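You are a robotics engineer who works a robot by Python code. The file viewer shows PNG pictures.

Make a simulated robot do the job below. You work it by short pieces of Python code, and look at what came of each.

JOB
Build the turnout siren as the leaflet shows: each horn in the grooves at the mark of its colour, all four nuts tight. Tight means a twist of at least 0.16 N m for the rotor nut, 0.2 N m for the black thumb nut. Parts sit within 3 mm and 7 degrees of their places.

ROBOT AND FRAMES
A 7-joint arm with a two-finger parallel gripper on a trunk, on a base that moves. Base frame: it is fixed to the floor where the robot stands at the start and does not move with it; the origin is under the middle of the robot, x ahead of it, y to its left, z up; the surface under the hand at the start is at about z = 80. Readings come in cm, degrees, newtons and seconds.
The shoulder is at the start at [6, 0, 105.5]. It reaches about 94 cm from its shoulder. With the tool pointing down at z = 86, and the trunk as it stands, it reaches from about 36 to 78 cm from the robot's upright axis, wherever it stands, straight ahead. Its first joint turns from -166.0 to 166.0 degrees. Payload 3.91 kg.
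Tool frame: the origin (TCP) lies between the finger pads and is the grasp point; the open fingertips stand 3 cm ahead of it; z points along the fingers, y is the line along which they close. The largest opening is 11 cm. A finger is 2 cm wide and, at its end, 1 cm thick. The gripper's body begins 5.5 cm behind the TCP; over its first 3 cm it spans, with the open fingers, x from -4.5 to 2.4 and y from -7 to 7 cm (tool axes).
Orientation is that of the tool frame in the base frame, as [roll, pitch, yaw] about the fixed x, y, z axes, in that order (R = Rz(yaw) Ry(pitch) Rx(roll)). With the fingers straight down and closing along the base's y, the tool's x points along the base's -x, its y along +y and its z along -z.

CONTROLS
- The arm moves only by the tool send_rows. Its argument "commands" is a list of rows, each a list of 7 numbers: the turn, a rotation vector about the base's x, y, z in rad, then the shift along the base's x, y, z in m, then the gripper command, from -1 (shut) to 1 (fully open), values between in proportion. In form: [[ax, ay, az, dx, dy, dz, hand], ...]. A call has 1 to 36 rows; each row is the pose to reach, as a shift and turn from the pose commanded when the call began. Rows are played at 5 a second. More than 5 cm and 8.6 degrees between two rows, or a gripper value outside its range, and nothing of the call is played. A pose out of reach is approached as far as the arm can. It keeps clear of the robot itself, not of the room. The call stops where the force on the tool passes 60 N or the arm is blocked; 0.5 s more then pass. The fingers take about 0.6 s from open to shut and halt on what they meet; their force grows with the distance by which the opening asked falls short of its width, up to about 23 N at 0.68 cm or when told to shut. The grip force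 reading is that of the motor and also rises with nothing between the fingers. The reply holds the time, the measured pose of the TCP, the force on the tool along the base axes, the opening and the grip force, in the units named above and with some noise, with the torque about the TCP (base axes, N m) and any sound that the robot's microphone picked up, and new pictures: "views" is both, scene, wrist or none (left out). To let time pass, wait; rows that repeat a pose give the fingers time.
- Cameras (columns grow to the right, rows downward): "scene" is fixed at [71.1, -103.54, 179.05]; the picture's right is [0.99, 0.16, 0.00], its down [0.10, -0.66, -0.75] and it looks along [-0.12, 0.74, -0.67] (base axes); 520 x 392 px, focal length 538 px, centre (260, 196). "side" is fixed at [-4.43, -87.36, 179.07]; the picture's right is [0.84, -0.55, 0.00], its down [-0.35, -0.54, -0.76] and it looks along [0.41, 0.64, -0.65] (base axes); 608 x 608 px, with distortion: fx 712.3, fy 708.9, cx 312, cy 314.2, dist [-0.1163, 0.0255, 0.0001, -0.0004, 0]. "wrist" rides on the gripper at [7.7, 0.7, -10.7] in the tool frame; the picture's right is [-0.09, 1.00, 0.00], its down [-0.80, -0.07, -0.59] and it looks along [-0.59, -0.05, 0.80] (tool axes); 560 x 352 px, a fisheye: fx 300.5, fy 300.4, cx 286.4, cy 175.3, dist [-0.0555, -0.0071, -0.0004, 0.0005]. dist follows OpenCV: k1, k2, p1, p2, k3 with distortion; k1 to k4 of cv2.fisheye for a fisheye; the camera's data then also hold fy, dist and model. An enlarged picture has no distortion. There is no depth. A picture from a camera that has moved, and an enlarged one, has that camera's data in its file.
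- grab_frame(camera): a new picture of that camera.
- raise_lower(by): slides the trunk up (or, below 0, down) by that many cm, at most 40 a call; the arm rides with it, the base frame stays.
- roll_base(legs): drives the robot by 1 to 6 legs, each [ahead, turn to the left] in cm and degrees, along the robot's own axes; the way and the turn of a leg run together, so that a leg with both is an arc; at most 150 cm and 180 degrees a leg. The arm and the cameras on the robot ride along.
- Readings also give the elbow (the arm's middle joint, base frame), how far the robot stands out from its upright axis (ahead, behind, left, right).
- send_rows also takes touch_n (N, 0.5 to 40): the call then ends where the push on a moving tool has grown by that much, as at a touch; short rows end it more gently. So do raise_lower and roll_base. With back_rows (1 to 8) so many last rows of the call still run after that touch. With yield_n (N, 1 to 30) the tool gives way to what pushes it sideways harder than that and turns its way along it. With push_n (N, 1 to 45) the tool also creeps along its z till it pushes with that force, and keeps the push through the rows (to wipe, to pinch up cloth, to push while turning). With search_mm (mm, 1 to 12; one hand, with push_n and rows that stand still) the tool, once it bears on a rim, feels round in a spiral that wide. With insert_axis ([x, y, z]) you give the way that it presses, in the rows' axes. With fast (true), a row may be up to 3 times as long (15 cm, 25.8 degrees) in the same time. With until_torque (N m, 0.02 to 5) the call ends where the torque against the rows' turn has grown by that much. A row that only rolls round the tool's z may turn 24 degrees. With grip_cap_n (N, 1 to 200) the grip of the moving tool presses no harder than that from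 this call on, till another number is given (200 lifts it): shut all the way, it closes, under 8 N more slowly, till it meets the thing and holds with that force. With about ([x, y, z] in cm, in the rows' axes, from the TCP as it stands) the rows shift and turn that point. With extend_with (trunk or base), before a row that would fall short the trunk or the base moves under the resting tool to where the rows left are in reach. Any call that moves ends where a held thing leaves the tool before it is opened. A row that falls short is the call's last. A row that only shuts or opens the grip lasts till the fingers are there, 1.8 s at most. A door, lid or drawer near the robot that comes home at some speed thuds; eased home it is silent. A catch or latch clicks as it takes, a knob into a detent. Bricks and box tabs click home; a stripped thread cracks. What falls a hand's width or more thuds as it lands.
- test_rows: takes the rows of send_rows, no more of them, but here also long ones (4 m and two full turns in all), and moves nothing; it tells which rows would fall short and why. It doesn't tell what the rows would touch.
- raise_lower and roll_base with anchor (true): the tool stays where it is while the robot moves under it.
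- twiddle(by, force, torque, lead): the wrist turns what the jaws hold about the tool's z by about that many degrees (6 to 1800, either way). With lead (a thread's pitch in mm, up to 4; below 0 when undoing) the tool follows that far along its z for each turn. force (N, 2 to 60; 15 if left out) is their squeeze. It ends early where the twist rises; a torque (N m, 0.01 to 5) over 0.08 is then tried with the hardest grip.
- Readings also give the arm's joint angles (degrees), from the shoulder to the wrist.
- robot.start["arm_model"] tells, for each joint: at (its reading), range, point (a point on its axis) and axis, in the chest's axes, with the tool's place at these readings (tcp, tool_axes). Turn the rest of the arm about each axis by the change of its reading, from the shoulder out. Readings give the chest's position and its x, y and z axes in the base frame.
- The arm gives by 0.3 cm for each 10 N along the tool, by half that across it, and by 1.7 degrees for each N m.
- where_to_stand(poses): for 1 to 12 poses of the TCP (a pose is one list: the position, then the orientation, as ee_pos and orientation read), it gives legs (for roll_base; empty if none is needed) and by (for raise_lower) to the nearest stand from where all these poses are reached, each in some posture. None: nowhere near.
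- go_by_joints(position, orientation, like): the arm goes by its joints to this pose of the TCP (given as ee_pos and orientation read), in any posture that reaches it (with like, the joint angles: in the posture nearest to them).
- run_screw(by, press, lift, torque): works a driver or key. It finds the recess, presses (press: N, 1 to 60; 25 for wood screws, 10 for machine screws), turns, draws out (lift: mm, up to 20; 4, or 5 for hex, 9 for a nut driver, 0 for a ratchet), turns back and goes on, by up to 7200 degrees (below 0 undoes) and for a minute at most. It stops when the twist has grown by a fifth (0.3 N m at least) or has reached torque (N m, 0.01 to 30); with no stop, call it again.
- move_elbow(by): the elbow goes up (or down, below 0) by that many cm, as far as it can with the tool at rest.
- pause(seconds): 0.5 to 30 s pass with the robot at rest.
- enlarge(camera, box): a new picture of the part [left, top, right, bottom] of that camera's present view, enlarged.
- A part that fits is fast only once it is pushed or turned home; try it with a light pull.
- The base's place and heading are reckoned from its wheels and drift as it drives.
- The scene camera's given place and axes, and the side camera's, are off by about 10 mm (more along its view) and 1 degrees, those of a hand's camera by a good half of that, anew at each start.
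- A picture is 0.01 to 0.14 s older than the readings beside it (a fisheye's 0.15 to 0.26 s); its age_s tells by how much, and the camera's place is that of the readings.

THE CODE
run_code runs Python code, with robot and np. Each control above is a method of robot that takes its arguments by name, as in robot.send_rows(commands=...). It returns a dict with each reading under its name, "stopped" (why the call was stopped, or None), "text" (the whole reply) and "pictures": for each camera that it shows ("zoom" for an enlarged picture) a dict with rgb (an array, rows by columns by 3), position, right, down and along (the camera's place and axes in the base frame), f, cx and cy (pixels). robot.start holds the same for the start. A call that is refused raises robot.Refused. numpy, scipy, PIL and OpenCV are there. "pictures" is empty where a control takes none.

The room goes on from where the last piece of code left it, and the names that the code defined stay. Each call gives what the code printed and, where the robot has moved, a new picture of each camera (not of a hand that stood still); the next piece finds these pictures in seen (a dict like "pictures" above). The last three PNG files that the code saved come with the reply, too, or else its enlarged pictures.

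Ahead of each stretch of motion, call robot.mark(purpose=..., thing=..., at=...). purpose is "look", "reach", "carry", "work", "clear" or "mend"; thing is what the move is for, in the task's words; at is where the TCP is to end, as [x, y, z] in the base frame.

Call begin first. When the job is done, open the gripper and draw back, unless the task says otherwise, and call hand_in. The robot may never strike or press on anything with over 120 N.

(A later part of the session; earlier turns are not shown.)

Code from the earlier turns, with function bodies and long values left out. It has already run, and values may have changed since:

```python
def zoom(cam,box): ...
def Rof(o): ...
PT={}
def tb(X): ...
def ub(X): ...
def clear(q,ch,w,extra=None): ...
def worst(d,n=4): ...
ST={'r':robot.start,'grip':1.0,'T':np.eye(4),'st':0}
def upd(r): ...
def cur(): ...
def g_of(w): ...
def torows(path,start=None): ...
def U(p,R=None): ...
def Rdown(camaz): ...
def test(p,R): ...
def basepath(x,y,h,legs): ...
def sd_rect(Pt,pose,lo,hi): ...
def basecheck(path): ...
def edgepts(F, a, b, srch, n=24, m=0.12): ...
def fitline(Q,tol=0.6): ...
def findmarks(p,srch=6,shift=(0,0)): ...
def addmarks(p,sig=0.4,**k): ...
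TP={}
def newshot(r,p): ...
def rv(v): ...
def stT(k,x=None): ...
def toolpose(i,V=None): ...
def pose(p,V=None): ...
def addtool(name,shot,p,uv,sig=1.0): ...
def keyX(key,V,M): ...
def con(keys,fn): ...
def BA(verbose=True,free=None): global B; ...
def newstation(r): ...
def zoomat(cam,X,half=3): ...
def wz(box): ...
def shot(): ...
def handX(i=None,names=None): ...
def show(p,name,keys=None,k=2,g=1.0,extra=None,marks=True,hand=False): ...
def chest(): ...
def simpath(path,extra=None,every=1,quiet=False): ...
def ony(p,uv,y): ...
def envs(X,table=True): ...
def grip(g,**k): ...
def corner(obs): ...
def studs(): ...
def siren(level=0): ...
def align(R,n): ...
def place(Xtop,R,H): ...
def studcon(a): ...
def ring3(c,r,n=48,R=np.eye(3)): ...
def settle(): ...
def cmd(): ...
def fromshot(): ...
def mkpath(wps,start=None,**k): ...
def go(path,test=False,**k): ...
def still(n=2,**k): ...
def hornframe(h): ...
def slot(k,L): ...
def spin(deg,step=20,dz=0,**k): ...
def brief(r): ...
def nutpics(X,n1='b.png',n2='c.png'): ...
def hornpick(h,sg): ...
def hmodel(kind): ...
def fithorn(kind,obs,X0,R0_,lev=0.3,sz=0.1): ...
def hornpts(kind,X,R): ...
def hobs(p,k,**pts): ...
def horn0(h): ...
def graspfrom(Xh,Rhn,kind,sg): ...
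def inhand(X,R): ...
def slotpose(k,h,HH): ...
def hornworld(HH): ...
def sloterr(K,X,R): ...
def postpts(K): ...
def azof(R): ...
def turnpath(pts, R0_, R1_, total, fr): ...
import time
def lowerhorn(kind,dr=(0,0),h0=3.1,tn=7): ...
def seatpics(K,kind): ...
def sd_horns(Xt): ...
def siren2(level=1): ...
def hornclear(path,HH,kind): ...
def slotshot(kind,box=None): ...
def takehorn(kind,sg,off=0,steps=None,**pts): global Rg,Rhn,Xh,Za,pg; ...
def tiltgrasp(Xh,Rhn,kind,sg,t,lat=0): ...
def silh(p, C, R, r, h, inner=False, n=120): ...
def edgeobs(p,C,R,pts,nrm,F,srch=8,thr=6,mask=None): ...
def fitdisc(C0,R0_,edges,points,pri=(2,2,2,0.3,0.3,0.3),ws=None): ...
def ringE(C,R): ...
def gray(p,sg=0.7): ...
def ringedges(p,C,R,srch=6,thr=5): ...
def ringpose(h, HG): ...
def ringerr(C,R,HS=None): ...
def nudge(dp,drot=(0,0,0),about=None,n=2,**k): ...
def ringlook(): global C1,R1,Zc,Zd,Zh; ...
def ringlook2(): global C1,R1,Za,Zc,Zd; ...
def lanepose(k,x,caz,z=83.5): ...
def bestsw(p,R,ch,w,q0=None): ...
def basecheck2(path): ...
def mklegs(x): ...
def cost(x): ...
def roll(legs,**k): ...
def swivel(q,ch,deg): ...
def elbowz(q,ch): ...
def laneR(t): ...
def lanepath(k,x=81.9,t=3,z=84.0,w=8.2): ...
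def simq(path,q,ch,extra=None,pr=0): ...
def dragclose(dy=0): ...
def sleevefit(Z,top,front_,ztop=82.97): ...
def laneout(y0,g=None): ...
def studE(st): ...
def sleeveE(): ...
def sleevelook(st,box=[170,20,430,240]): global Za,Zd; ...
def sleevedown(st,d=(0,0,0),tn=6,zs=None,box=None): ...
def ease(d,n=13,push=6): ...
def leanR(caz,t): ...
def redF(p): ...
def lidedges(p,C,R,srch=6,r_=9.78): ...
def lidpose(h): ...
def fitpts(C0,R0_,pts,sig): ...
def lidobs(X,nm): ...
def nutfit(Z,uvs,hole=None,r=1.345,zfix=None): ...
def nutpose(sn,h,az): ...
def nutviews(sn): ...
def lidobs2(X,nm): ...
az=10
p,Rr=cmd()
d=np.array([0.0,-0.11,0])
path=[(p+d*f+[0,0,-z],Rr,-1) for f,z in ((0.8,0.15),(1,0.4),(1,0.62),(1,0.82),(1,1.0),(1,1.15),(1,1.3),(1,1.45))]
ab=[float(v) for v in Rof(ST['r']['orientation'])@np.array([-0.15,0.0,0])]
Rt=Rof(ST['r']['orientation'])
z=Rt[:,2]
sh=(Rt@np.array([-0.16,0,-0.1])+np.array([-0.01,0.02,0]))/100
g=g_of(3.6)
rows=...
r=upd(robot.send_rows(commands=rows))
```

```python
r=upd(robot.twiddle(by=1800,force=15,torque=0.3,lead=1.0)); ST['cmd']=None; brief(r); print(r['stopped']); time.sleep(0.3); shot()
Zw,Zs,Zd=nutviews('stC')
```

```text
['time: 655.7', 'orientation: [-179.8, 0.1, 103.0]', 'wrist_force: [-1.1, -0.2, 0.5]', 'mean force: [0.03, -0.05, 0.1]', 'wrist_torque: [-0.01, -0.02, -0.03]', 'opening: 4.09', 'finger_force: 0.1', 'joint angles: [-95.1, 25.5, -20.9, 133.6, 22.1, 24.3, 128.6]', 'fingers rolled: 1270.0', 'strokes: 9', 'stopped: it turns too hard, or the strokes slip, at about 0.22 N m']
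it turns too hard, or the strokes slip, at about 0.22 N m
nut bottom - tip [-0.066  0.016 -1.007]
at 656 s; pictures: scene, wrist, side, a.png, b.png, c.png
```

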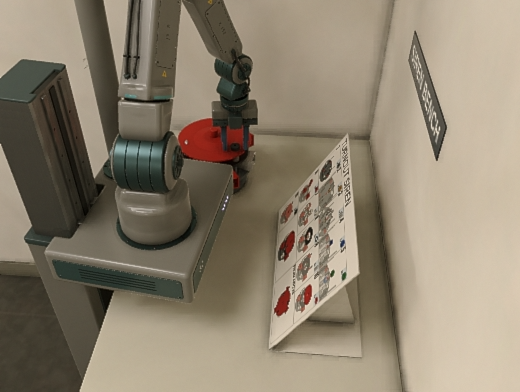

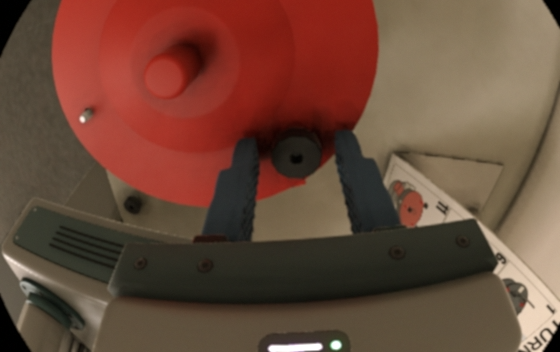

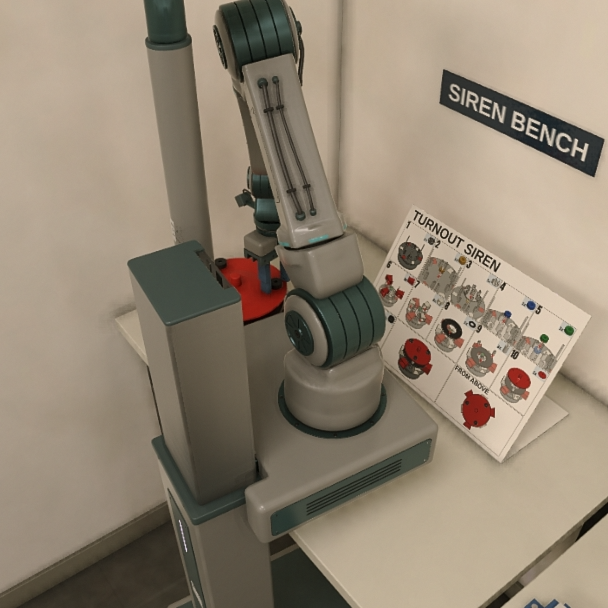

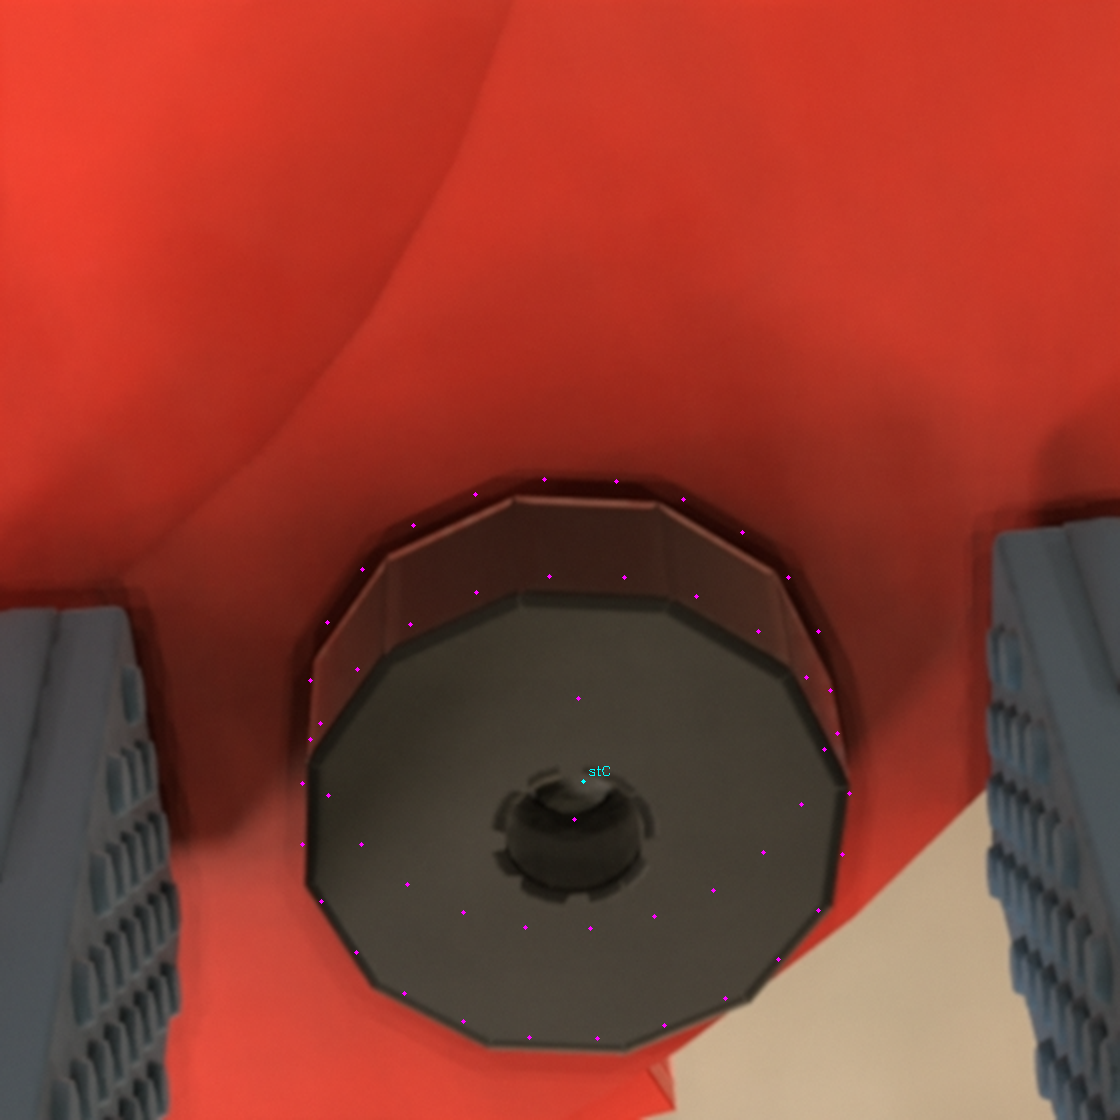

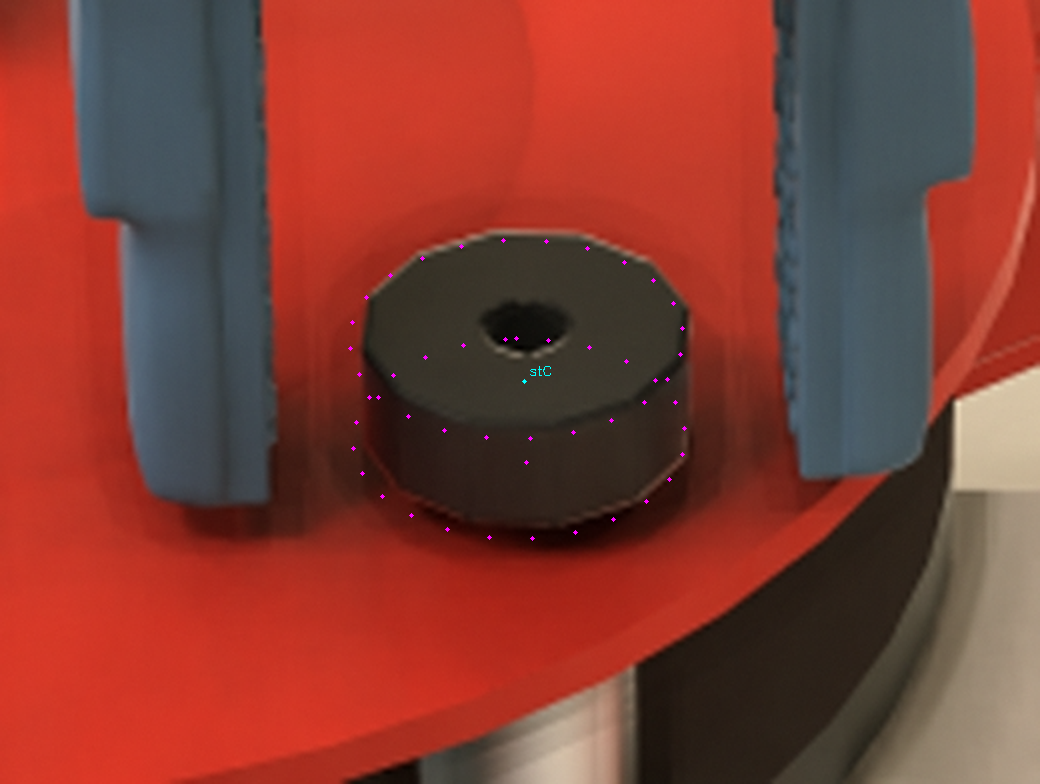

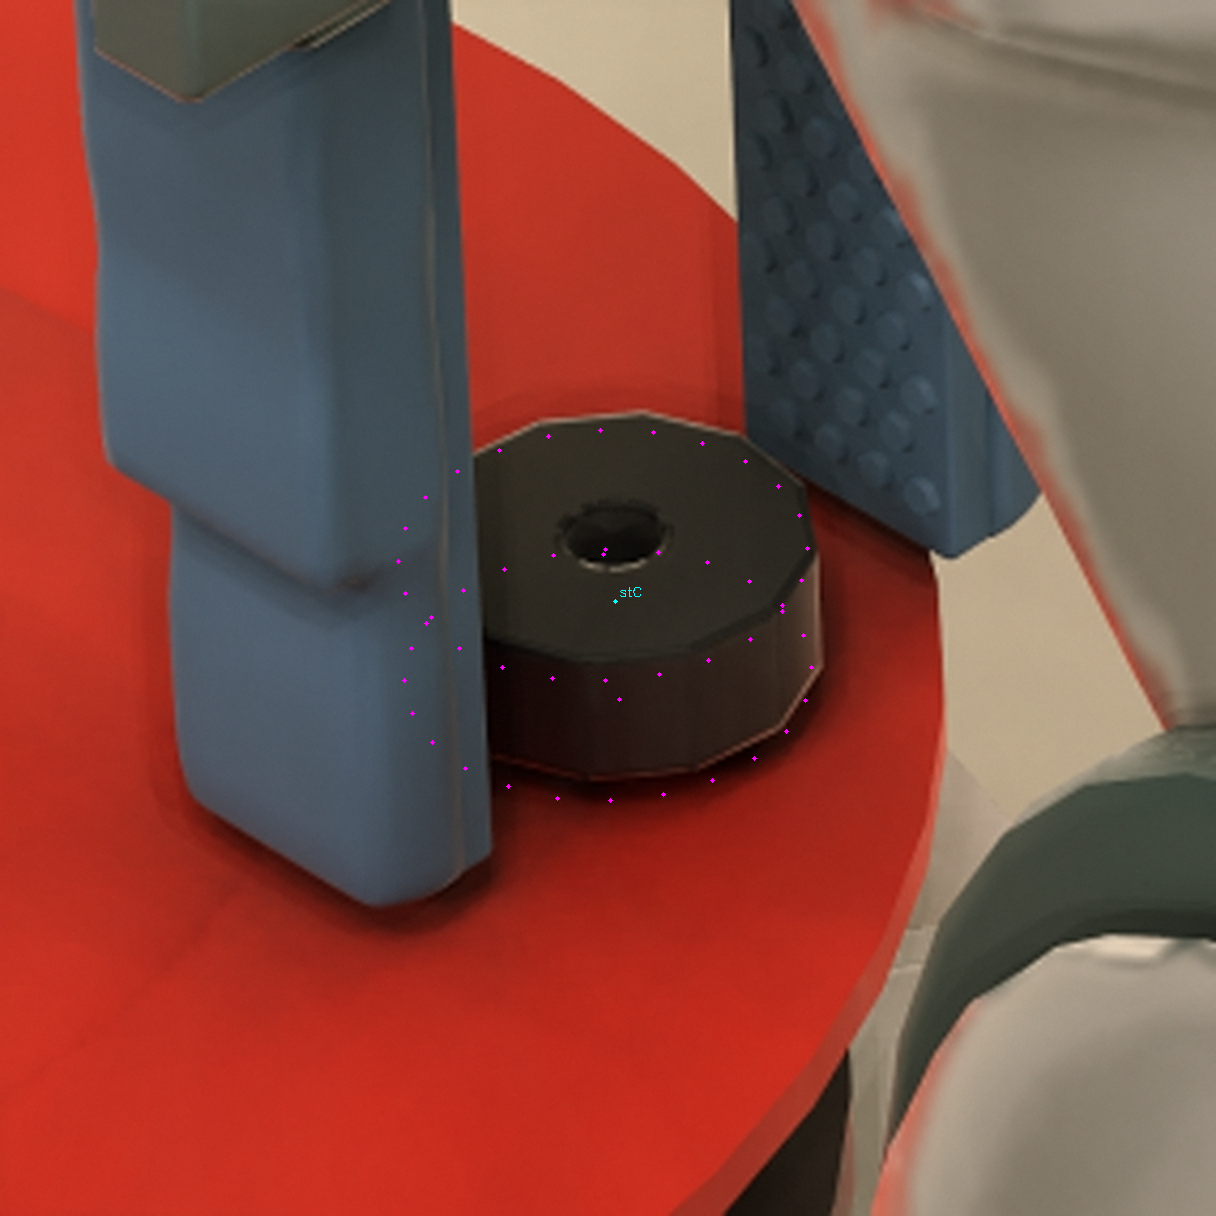

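```python
Rt=Rof(ST['r']['orientation']); z=Rt[:,2]; sh=np.array([0.03,-0.03,0.03])/100
rows=[list(map(float,np.r_[-z*np.radians(a),sh,g_of(w)])) for a,w in ((7,3.8),(16,3.5),(22,3.2))]+[list(map(float,np.r_[-z*np.radians(22),sh,-1]))]*3
r=upd(robot.send_rows(commands=rows)); ST['grip']=-1; ST['cmd']=None; brief(r); time.sleep(0.3); shot()
Zw=wz([245,85,345,185]); show(Zw,'a.png',keys=[],k=2,marks=False)
r=spin(45,step=3,until_torque=0.3); time.sleep(0.3); shot()
Zw=wz([245,85,345,185]); show(Zw,'b.png',keys=[],k=2,marks=False)
```

```text
['time: 657.6', 'orientation: [-179.8, 0.3, 125.2]', 'wrist_force: [2.9, -0.7, 0.8]', 'mean force: [2.14, -0.23, 0.6]', 'wrist_torque: [-0.03, 0.03, -0.02]', 'opening: 2.61', 'finger_force: 23.0', 'joint angles: [-90.5, 24.7, -15.6, 133.7, 15.9, 23.4, 112.2]', "joints allow a turn about the tool's z of: [80.0, -360.0]"]
['time: 662.1', 'orientation: [-179.8, 0.4, 80.7]', 'wrist_force: [-1.8, -1.2, 0.3]', 'wrist_torque: [0.01, 0.02, 0.24]', 'opening: 2.44', 'finger_force: 22.4', 'joint angles: [-100.1, 26.5, -26.8, 133.5, 27.7, 25.7, 145.5]', "joints allow a turn about the tool's z of: [30.0, -360.0]"]
at 662 s; pictures: scene, wrist, side, a.png, b.png
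```

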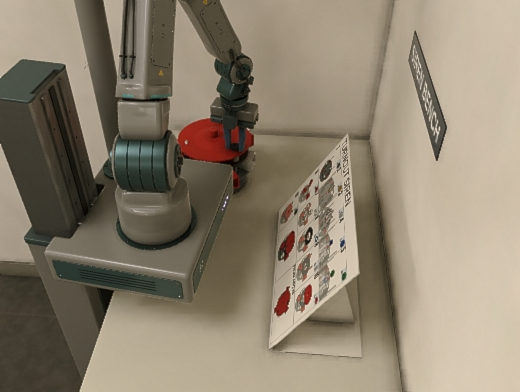

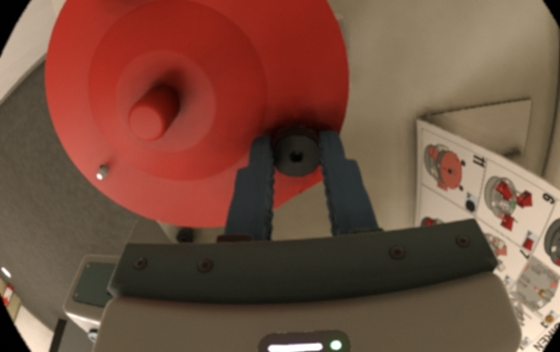

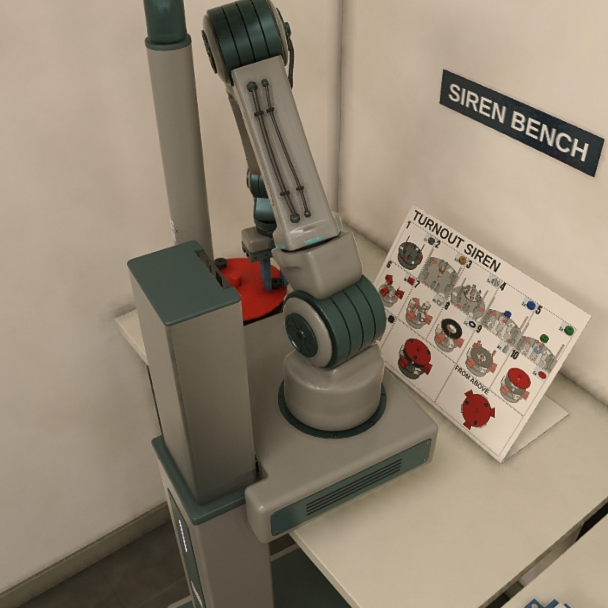

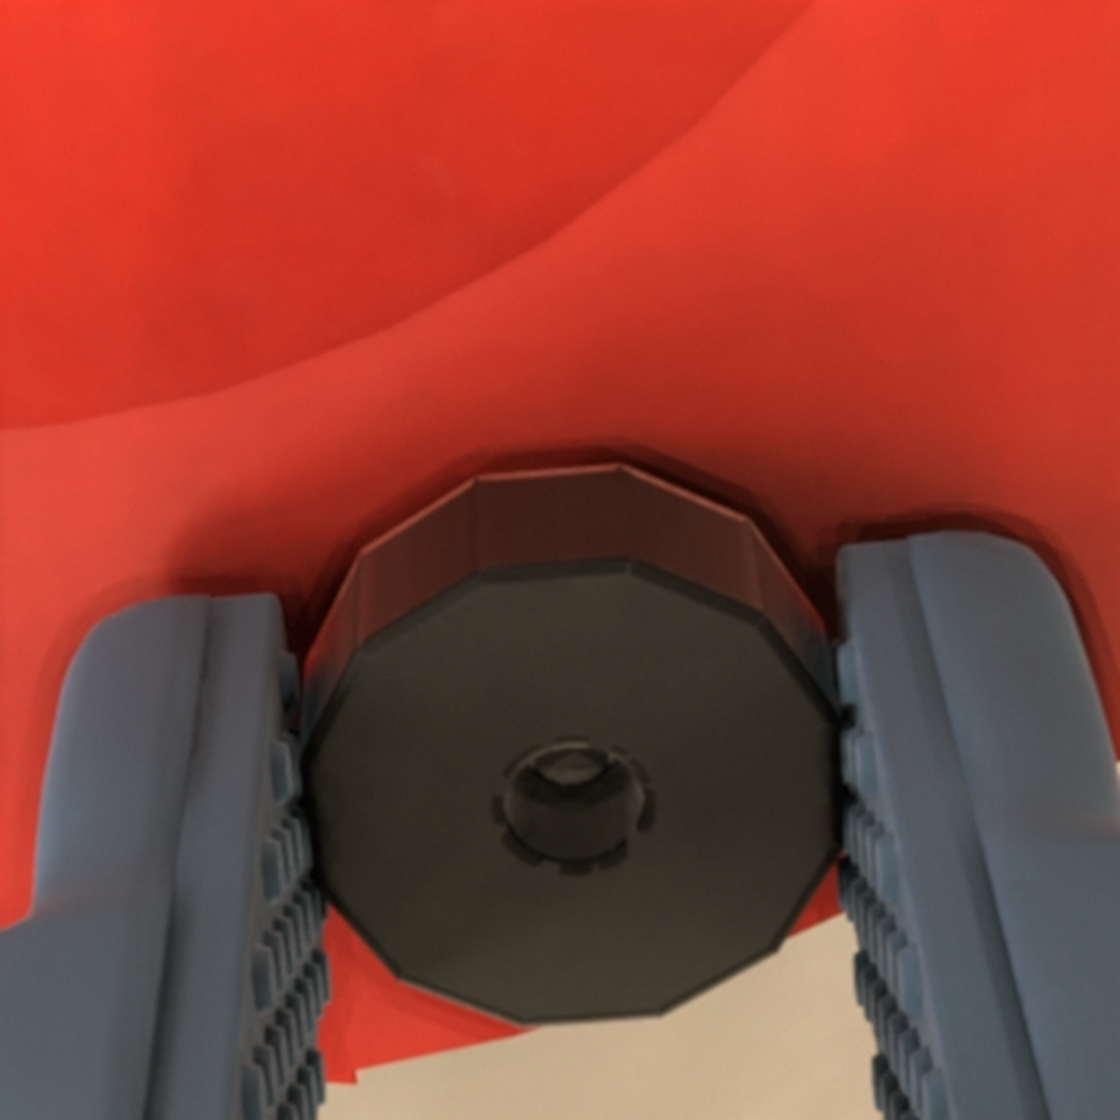

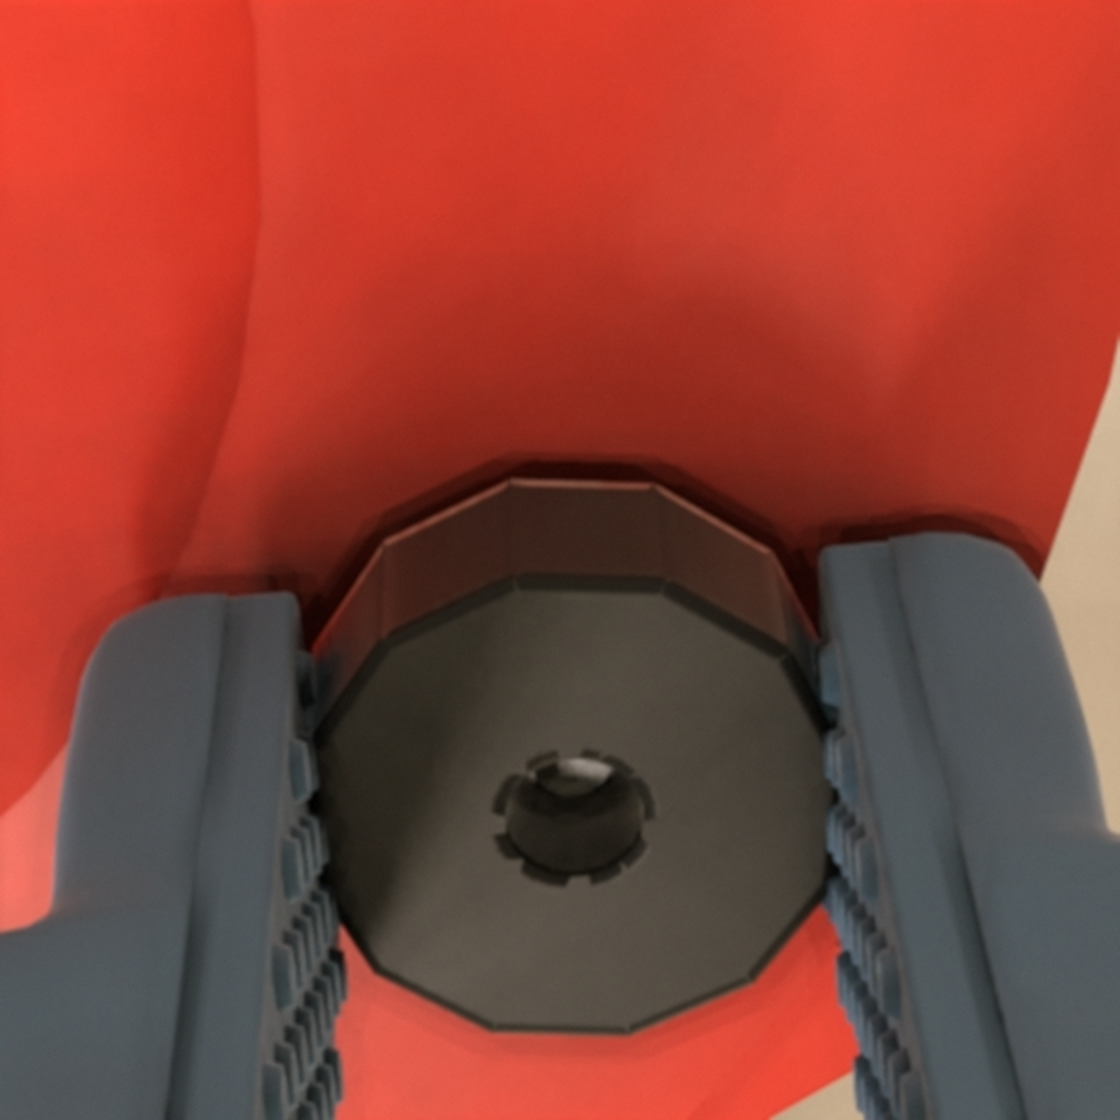

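```python
r=spin(21,step=3,until_torque=0.09); print(r['stopped']); time.sleep(0.3); shot()
Zw=wz([245,85,345,185]); show(Zw,'b.png',keys=[],k=2,marks=False)
```

```text
['time: 664.5', 'orientation: [179.8, 0.5, 59.9]', 'wrist_force: [-2.5, -1.8, -0.8]', 'wrist_torque: [0.05, 0.17, 0.34]', 'opening: 2.44', 'finger_force: 23.5', 'joint angles: [-107.2, 28.5, -35.1, 133.5, 36.2, 27.8, 158.4]', "joints allow a turn about the tool's z of: [10.0, -360.0]"]
None
at 665 s; pictures: scene, wrist, side, b.png
```

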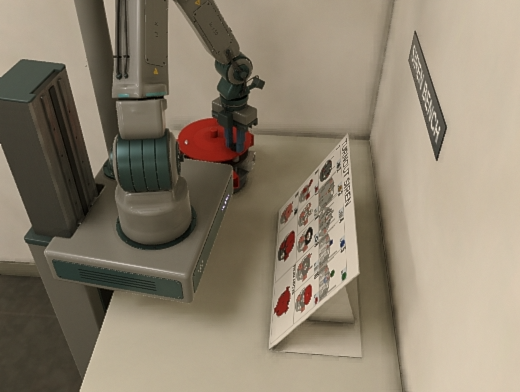

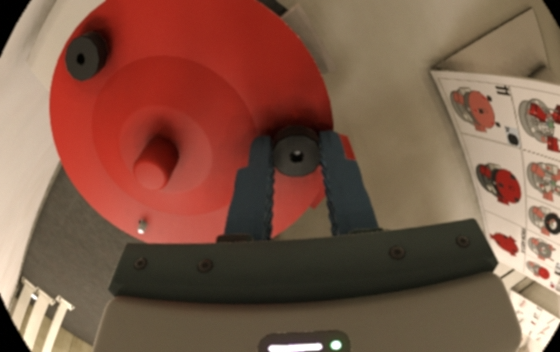

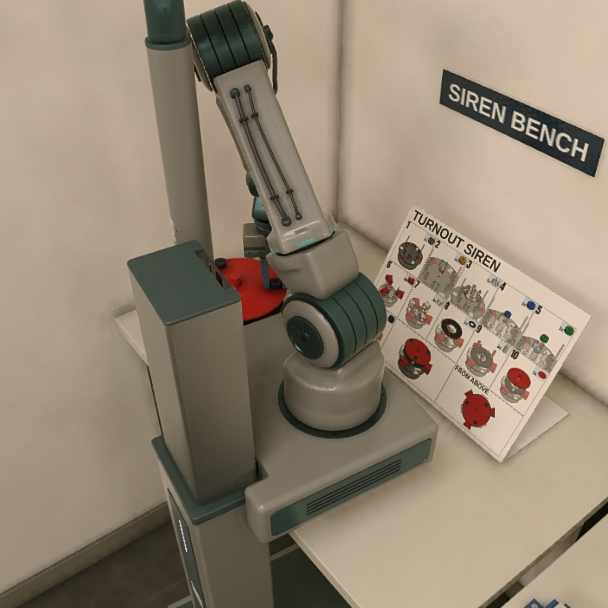

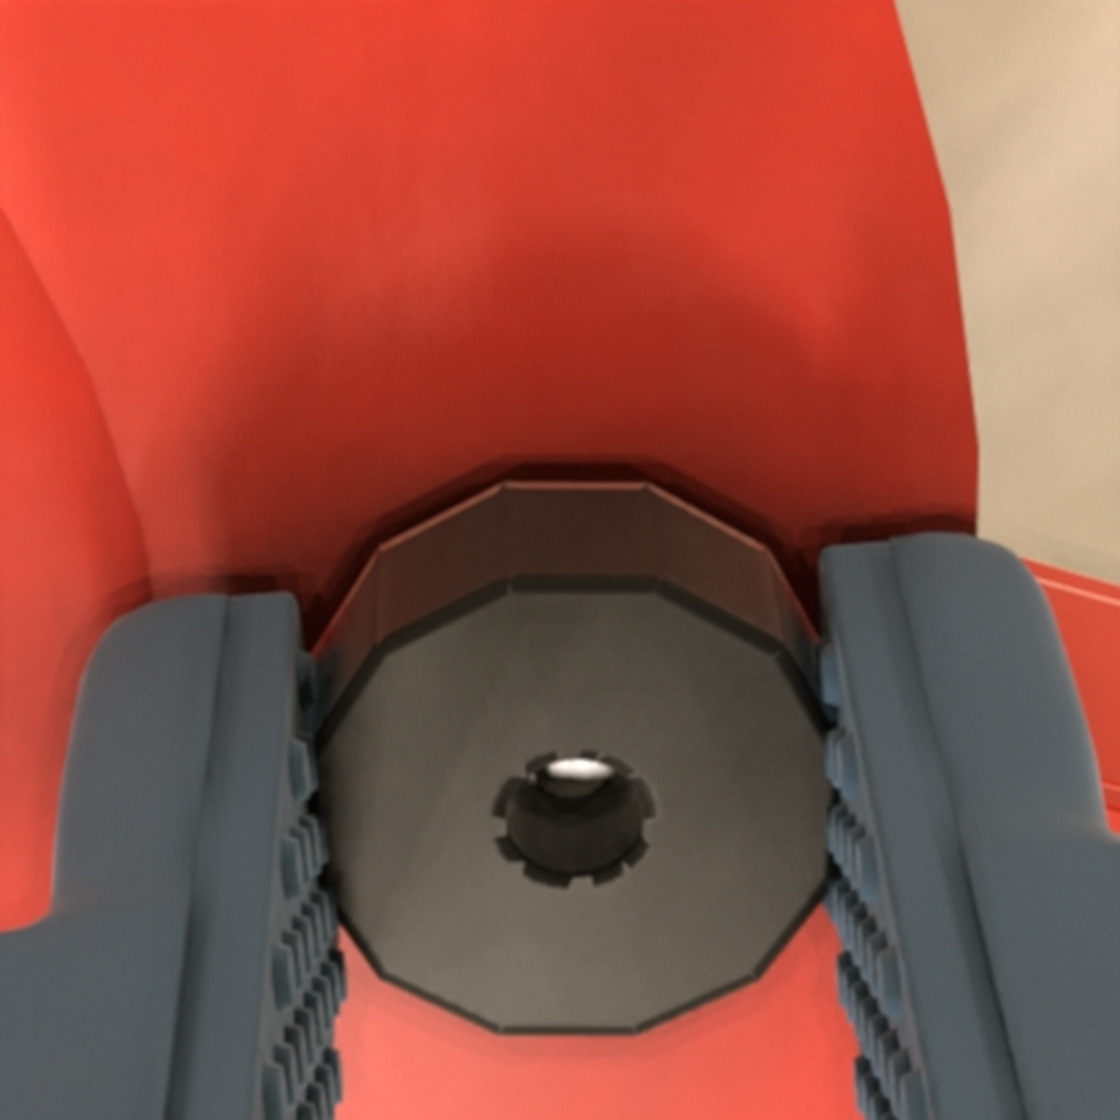

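```python
x=robot.grab_frame(camera='wrist'); print(x['text'])
r=upd(robot.pause(seconds=0.5)); print(r['wrist_torque'],r['wrist_force'])
print(r['robot x, y, heading'],chest())
ch=chest()
for legs in ([[-33,0]],[[-35,0]],[[-37,0]]):
    o,e=basecheck2(basepath(ch[0],ch[1],ch[3],legs)); sh=e[:2]+6*np.array([np.cos(np.radians(e[2])),np.sin(np.radians(e[2]))])
    print(legs,o,e,sh,[round(np.linalg.norm(tb(PT[k])[:2]-sh),1) for k in ('nut1','stA','stB')])
```

```text
taken
[-0.17, 0.05, 0.22] [-2.9, -0.8, -0.4]
[33.04, -26.78, -4.5] (np.float64(30.99936953688337), np.float64(-28.82554091375865), np.float64(115.75206850384829), np.float64(-7.571875790275678))
[[-33, 0]] {'wall': 29.7, 'legs': 1.8, 'column': 2.9, 'studs': 12.8, 'horns': 4.6} [ -1.713 -24.477  -7.572] [  4.235 -25.268] [np.float64(27.1), np.float64(44.5), np.float64(57.6)]
[[-35, 0]] {'wall': 29.5, 'legs': 1.8, 'column': 2.9, 'studs': 12.8, 'horns': 4.6} [ -3.695 -24.214  -7.572] [  2.252 -25.004] [np.float64(28.8), np.float64(45.8), np.float64(58.8)]
[[-37, 0]] {'wall': 29.2, 'legs': 1.8, 'column': 2.9, 'studs': 12.8, 'horns': 4.6} [ -5.678 -23.95   -7.572] [  0.27  -24.741] [np.float64(30.6), np.float64(47.1), np.float64(60.0)]
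at 665 s; pictures: scene, wrist, side
```

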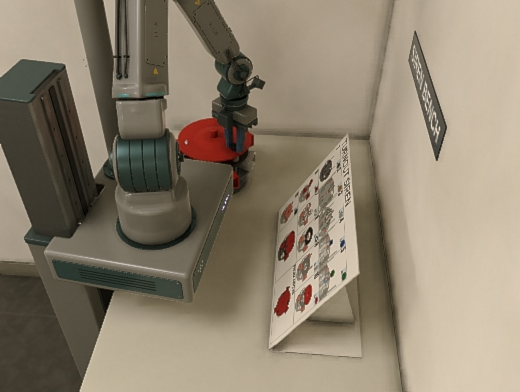

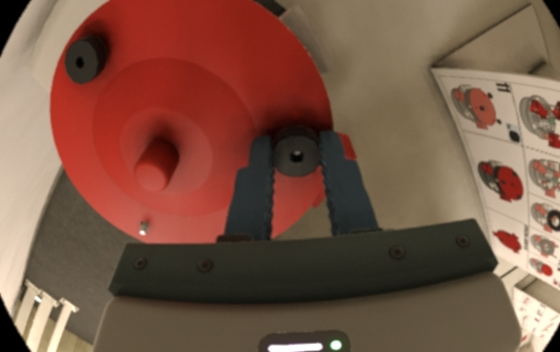

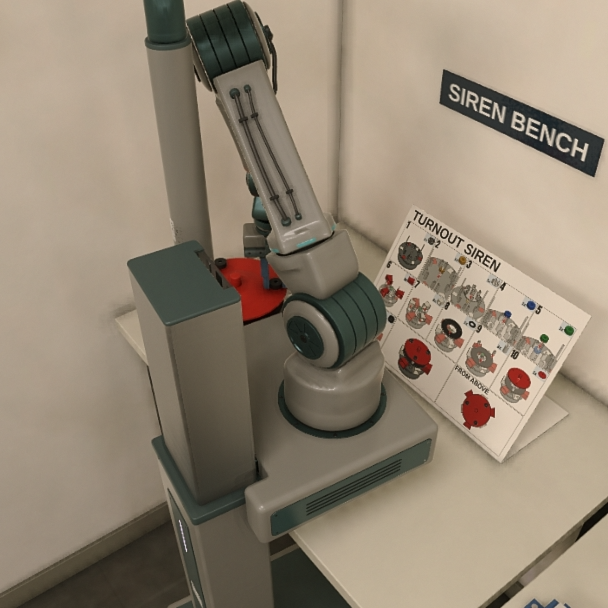

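```python
Zs=zoom('scene',[175,110,265,195]); show(Zs,'a.png',keys=['stA','stB','stC'],k=2,marks=True,extra=np.array([PT['stB']+[0,0,0.56],PT['stC']+[0,0,0.56]]))
Zd=zoom('side',[210,245,295,330]); show(Zd,'b.png',keys=['stA','stB','stC'],k=2,marks=False,extra=np.array([PT['stB']+[0,0,0.56],PT['stC']+[0,0,0.56]]))
Zw=wz([245,85,345,185]); show(Zw,'c.png',keys=[],k=2,marks=False)
```

```text
at 665 s; pictures: a.png, b.png, c.png
```

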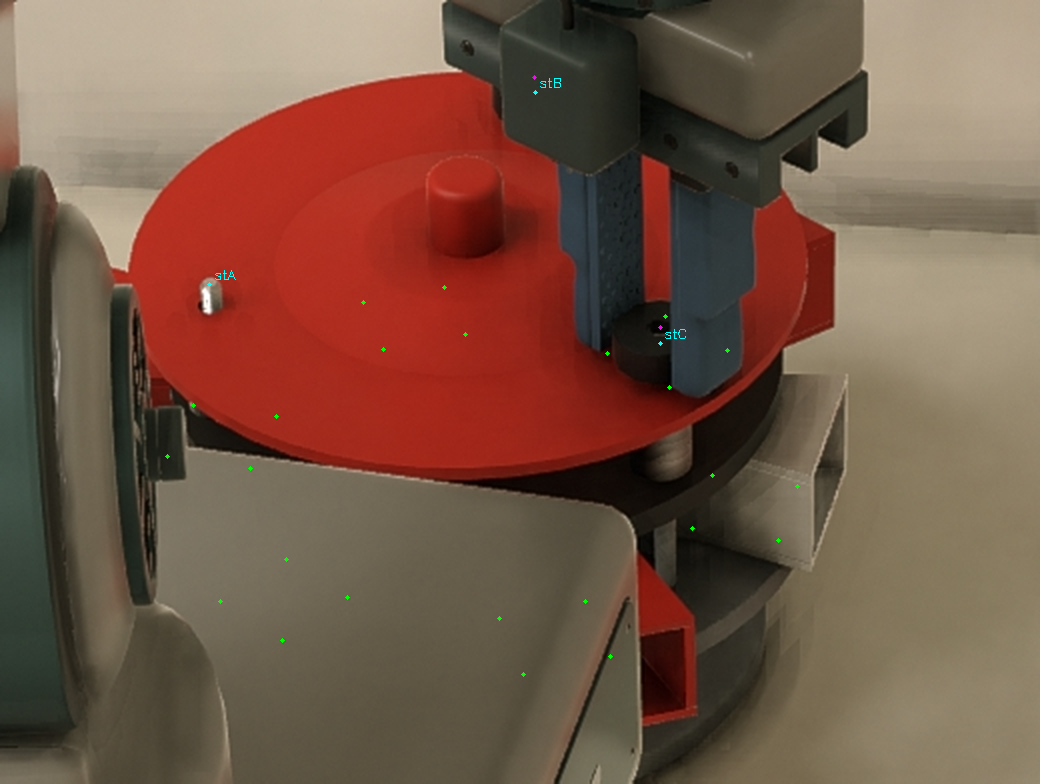

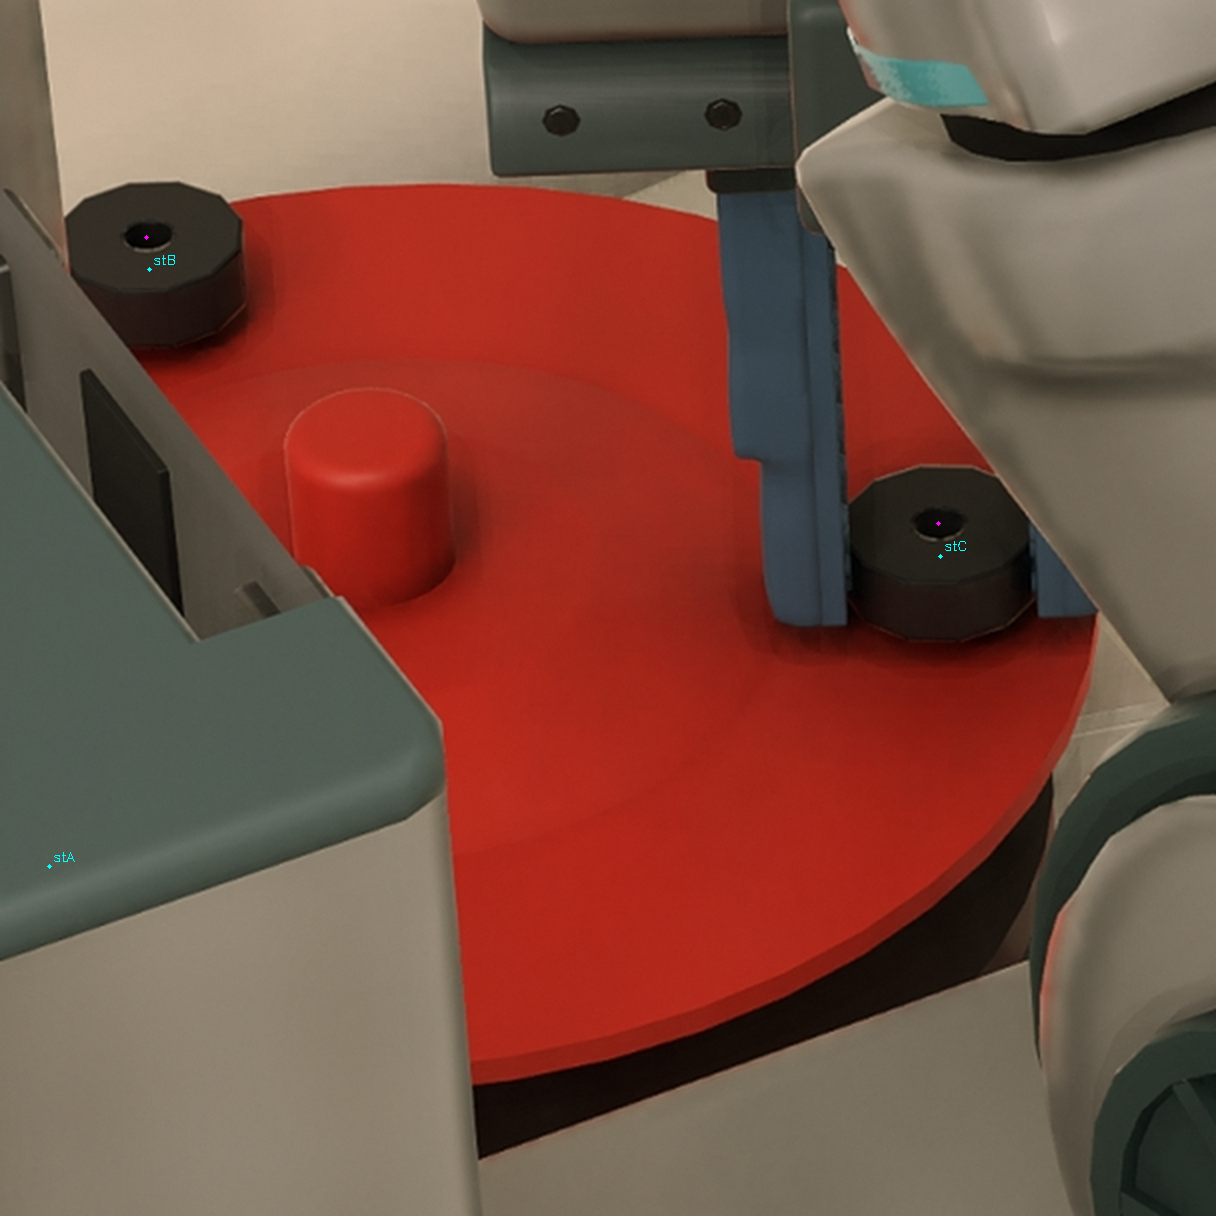

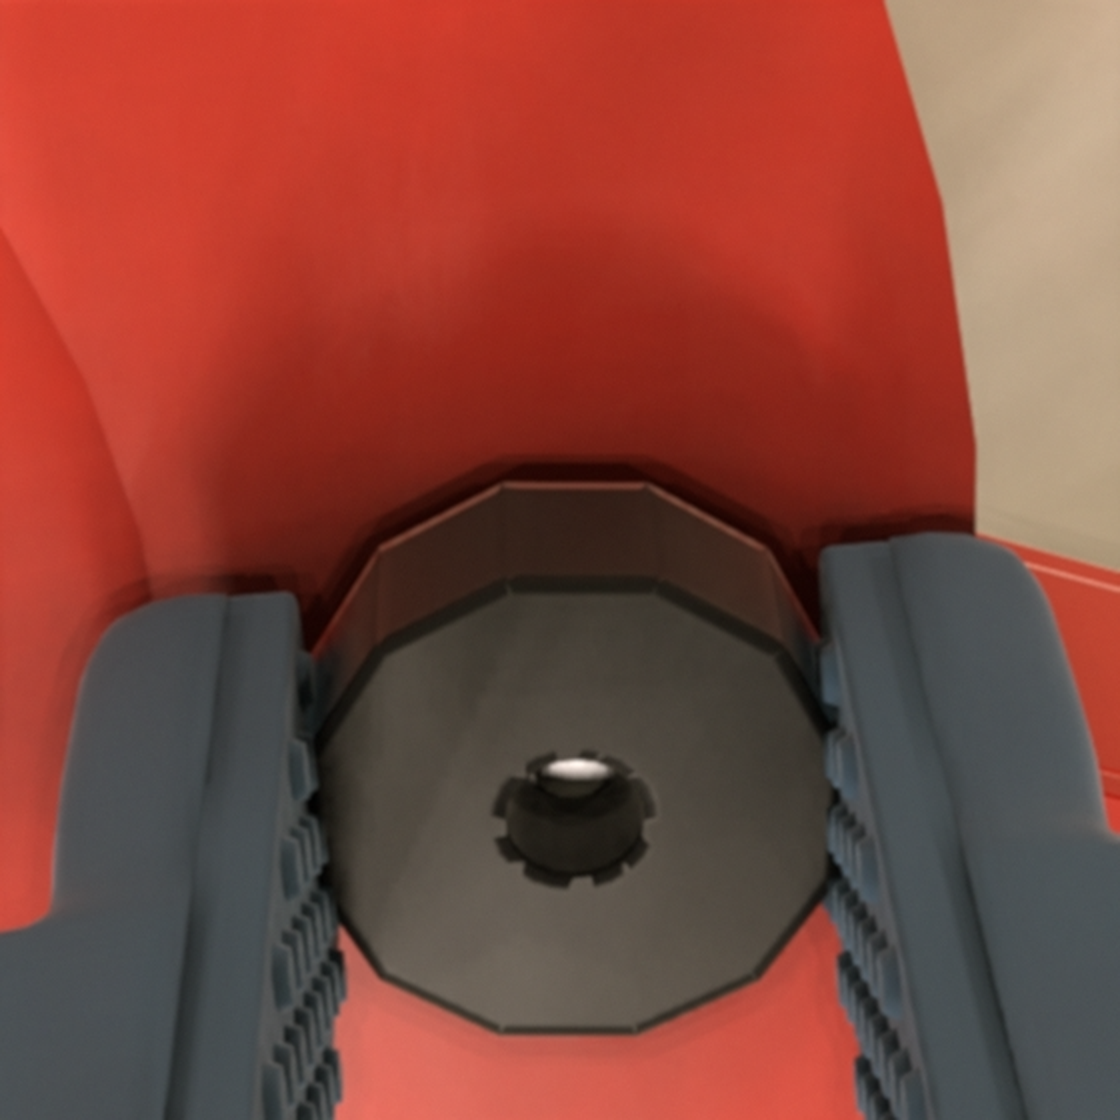

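```python
DONE=['stB','stC']; ST['cmd']=None
p0,R0_=cur(); a0=azof(R0_); print(a0); gw=g_of(3.9)
pw=ub(np.array([55.5,-2.5,103.5]))
wps=turnpath([p0+[0,0,2.8],pw],R0_,Rdown(a0+70),70,[0.03,1])
path1=mkpath(wps,g0=gw,v=3.5,blend=2); print(len(path1))
q0=np.array(ST['r']['joint angles']); ch=chest(); q1,w=simq(path1,q0,ch,lidobs2,pr=2); print(w)
bp=basepath(ch[0],ch[1],ch[3],[[-37,0]])
m={}
for ps in bp:
    c=clear(q1,(ps[0],ps[1],ch[2],ps[2]),3.9,lidobs2)
    for k in c: m[k]=min(m.get(k,99),c[k])
print(worst(m)); chG=(bp[-1][0],bp[-1][1],ch[2],bp[-1][2])
pG=pw+ub(np.r_[bp[-1][:2]-bp[0][:2],0]); print(tb(pG))
pg=PT['nut1'].copy(); pg[2]=83.55; hov=pg+[0,0,4]
for AZ in (a0+160,):
    wps=turnpath([0.15*pG*[1,1,0]+0.85*hov*[1,1,0]+[0,0,95],hov,pg],Rdown(a0+70),Rdown(AZ),AZ-a0-70,[0.85,1,1])
    pth=mkpath(wps,start=(pG,Rdown(a0+70)),g0=gw); print(len(pth)); q2,w=simq(pth,q1,chG,lidobs2,pr=2); print(w)
    pp=PT['stA']+[0,0,3.4]
    pth=mkpath(turnpath([pg+[0,0,8],pp+[-2,-5,3],pp+[0,0,1.5],pp],Rdown(AZ),Rdown(AZ+85),85,[0.1,0.8,1,1]),start=(pg,Rdown(AZ)),g0=g_of(2.6)); print(len(pth)); q3,w=simq(pth,q2,chG,lidobs2,pr=2); print(w)
    pth=[(pp-[0,0,0.7],Rdown(a),g_of(3.5)) for a in np.arange(AZ+85,AZ+85-230,-15)]
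    print(simq(pth,q3,chG,lidobs2))
```

```text
60.69715573263319
13
0 [49.5  3.7 98.1] [-108.   28.  -36.  133.   35.   29.  159.] [('fing-nutstC', 0.46), ('fing-dome', 0.89), ('fing-lid', 1.16)]
2 [ 50.1   3.1 100.5] [-110.   24.  -38.  133.   29.   31.  156.] [('fing-nutstC', 2.19), ('fing-stC', 2.93), ('fing-lid', 3.63)]
4 [ 51.3   1.9 101.2] [-105.   21.  -36.  135.   25.   31.  143.] [('fing-nutstC', 2.86), ('fing-stC', 3.41), ('fing-lid', 4.31)]
6 [ 52.5   0.6 101.9] [-101.   19.  -34.  136.   21.   31.  130.] [('fing-nutstC', 3.64), ('fing-stC', 4.5), ('fing-lid', 4.98)]
8 [ 53.8  -0.7 102.6] [-97.  17. -32. 136.  17.  31. 116.] [('fing-nutstC', 5.16), ('fing-lid', 5.85), ('fing-stC', 6.24)]
10 [ 55.   -2.  103.2] [-92.  15. -30. 137.  14.  31. 102.] [('fing-nutstC', 7.14), ('fing-lid', 7.42), ('fing-stC', 8.29)]
12 [ 55.5  -2.5 103.5] [-90.  14. -30. 137.  13.  32.  97.] [('fing-nutstC', 7.98), ('fing-lid', 8.19), ('upper-dome', 9.0)]
[('fing-nutstC', 0.46), ('fing-dome', 0.89), ('fing-lid', 1.16), ('fing-stC', 1.54)]
[('fing-nutstC', 5.28), ('fing-knob', 5.65), ('fing-stA', 6.11), ('fing-stC', 6.12)]
[ 18.823   2.375 103.5  ]
16
0 [ 19.    2.1 103.3] [-90.  14. -29. 137.  13.  31.  95.] [('upper-dome', 9.0), ('elbow-dome', 9.0), ('fore-dome', 9.0)]
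2 [ 20.3  -0.1 102.1] [-83.  15. -27. 139.  14.  28.  78.] [('upper-dome', 9.0), ('elbow-dome', 9.0), ('fore-dome', 9.0)]
4 [ 21.9  -2.8 100.5] [-74.  16. -22. 142.  15.  24.  57.] [('upper-dome', 9.0), ('elbow-dome', 9.0), ('fore-dome', 9.0)]
6 [23.6 -5.5 98.9] [-63.  18. -17. 143.  15.  21.  37.] [('upper-dome', 9.0), ('elbow-dome', 9.0), ('fore-dome', 9.0)]
8 [25.2 -8.2 97.3] [-52.  20. -12. 144.  14.  17.  18.] [('upper-dome', 9.0), ('elbow-dome', 9.0), ('fore-dome', 9.0)]
10 [ 26.8 -10.9  95.7] [-41.  23.  -6. 144.  10.  14.   1.] [('upper-dome', 9.0), ('elbow-dome', 9.0), ('fore-dome', 9.0)]
12 [ 28.5 -13.5  90.7] [-30.  33.  -1. 143.   5.   5. -13.] [('upper-dome', 9.0), ('elbow-dome', 9.0), ('fore-dome', 9.0)]
14 [ 29.1 -14.6  84.4] [-27.  45.   0. 140.   1.  -4. -18.] [('upper-dome', 9.0), ('elbow-dome', 9.0), ('fore-dome', 9.0)]
15 [ 29.1 -14.6  83.5] [-27.  46.   0. 139.   1.  -5. -18.] [('body-table', 8.95), ('upper-dome', 9.0), ('elbow-dome', 9.0)]
[('body-table', 8.95), ('upper-dome', 9.0), ('elbow-dome', 9.0), ('fore-dome', 9.0)]
15
0 [ 29.1 -14.6  84.4] [-27.  45.   0. 140.   1.  -4. -19.] [('upper-dome', 9.0), ('elbow-dome', 9.0), ('fore-dome', 9.0)]
2 [ 29.2 -14.5  91. ] [-27.  32.   1. 142.  -3.   6. -22.] [('upper-dome', 9.0), ('elbow-dome', 9.0), ('fore-dome', 9.0)]
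4 [ 30.3 -11.   93.9] [-29.  28.   4. 138.  -7.  14. -27.] [('upper-dome', 9.0), ('elbow-dome', 9.0), ('fore-dome', 9.0)]
6 [31.6 -7.2 96.2] [-29.  26.   9. 133. -11.  21. -34.] [('fing-horn4', 8.05), ('fing-lid', 8.05), ('upper-dome', 9.0)]
8 [32.9 -3.5 98.6] [-28.  26.  14. 128. -13.  28. -43.] [('fing-lid', 4.21), ('fing-horn4', 6.66), ('fing-stA', 7.74)]
10 [ 34.1   0.3 100.9] [-28.  26.  19. 121. -15.  35. -53.] [('fing-lid', 4.01), ('fing-stA', 4.52), ('fing-horn4', 8.17)]
12 [36.1  4.4 99.9] [-29.  32.  22. 113. -19.  38. -62.] [('fing-stA', 2.15), ('fing-lid', 3.03), ('fing-knob', 4.73)]
14 [36.6  5.3 98.2] [-30.  35.  22. 112. -21.  37. -64.] [('fing-stA', 1.1), ('fing-lid', 1.27), ('fing-dome', 3.62)]
[('fing-stA', 1.1), ('fing-lid', 1.27), ('fing-dome', 3.62), ('fing-knob', 3.71)]
(array([-74.411,  39.64 , -34.909, 111.903,  35.098,  39.403, 113.781]), [('fing-dome', 0.37), ('fing-lid', 0.57), ('fing-stA', 1.48), ('fing-knob', 3.19)])
at 665 s; pictures: none, as the robot has not moved
```

```python
robot.mark(purpose='clear',thing='black thumb nut',at=[float(v) for v in pw])
r=grip(gw); ST['cmd']=None
p0,R0_=cur()
wps=turnpath([p0+[0,0,2.8],pw],R0_,Rdown(a0+70),a0+70-azof(R0_),[0.03,1])
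path1=mkpath(wps,g0=gw,v=3.5,blend=2)
r=go(path1)
assert r['stopped'] is None and cur()[0][2]>102.5
robot.mark(purpose='reach',thing='black thumb nut',at=[float(v) for v in pg])
r=roll([[-37,0]]); time.sleep(0.3); shot()
show(ST['wp'],'a.png',keys=['nut1','stA','stB','stC'],k=2,marks=False)
hx=np.array(handX()); names=list(TP); sel=hx[[names.index(n) for n in ('scr1','scr4','bs1','bs4')]]
Zh=zoomat('side',sel,10); show(Zh,'b.png',keys=[],k=2,marks=False,hand=True)
Zh2=zoomat('scene',sel,10); show(Zh2,'c.png',keys=[],k=2,marks=False,hand=True)
```

```text
t 665.6 None open 3.94 0.0 F [-0.6, 0.3, 0.1] [49.733  3.619 97.426] []
t 668.6 | tcp(table) [ 55.36   -2.696 103.495] err [-0.125 -0.206 -0.005] [-0.    0.02 -0.1 ] | F [0.7, 0.0, 0.4] open 3.94 0.0 | q [-89.7, 13.3, -28.9, 137.2, 12.3, 31.5, 97.2] 0.8
t 671.0 None [-4.14, -23.67, -4.6] [ 18.845   2.521 103.535] (np.float64(-5.744961936718162), np.float64(-23.59523343485452), np.float64(115.74267519690038), np.float64(-7.905403141386411))
['time: 671.0', 'orientation: [179.9, -0.1, 129.1]', 'wrist_force: [0.3, -0.5, 0.1]', 'wrist_torque: [0.01, 0.03, 0.02]', 'opening: 3.94', 'finger_force: 0.1', 'joint angles: [-89.8, 13.4, -28.9, 137.2, 12.3, 31.5, 97.4]']
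at 671 s; pictures: scene, wrist, side, a.png, b.png, c.png
```

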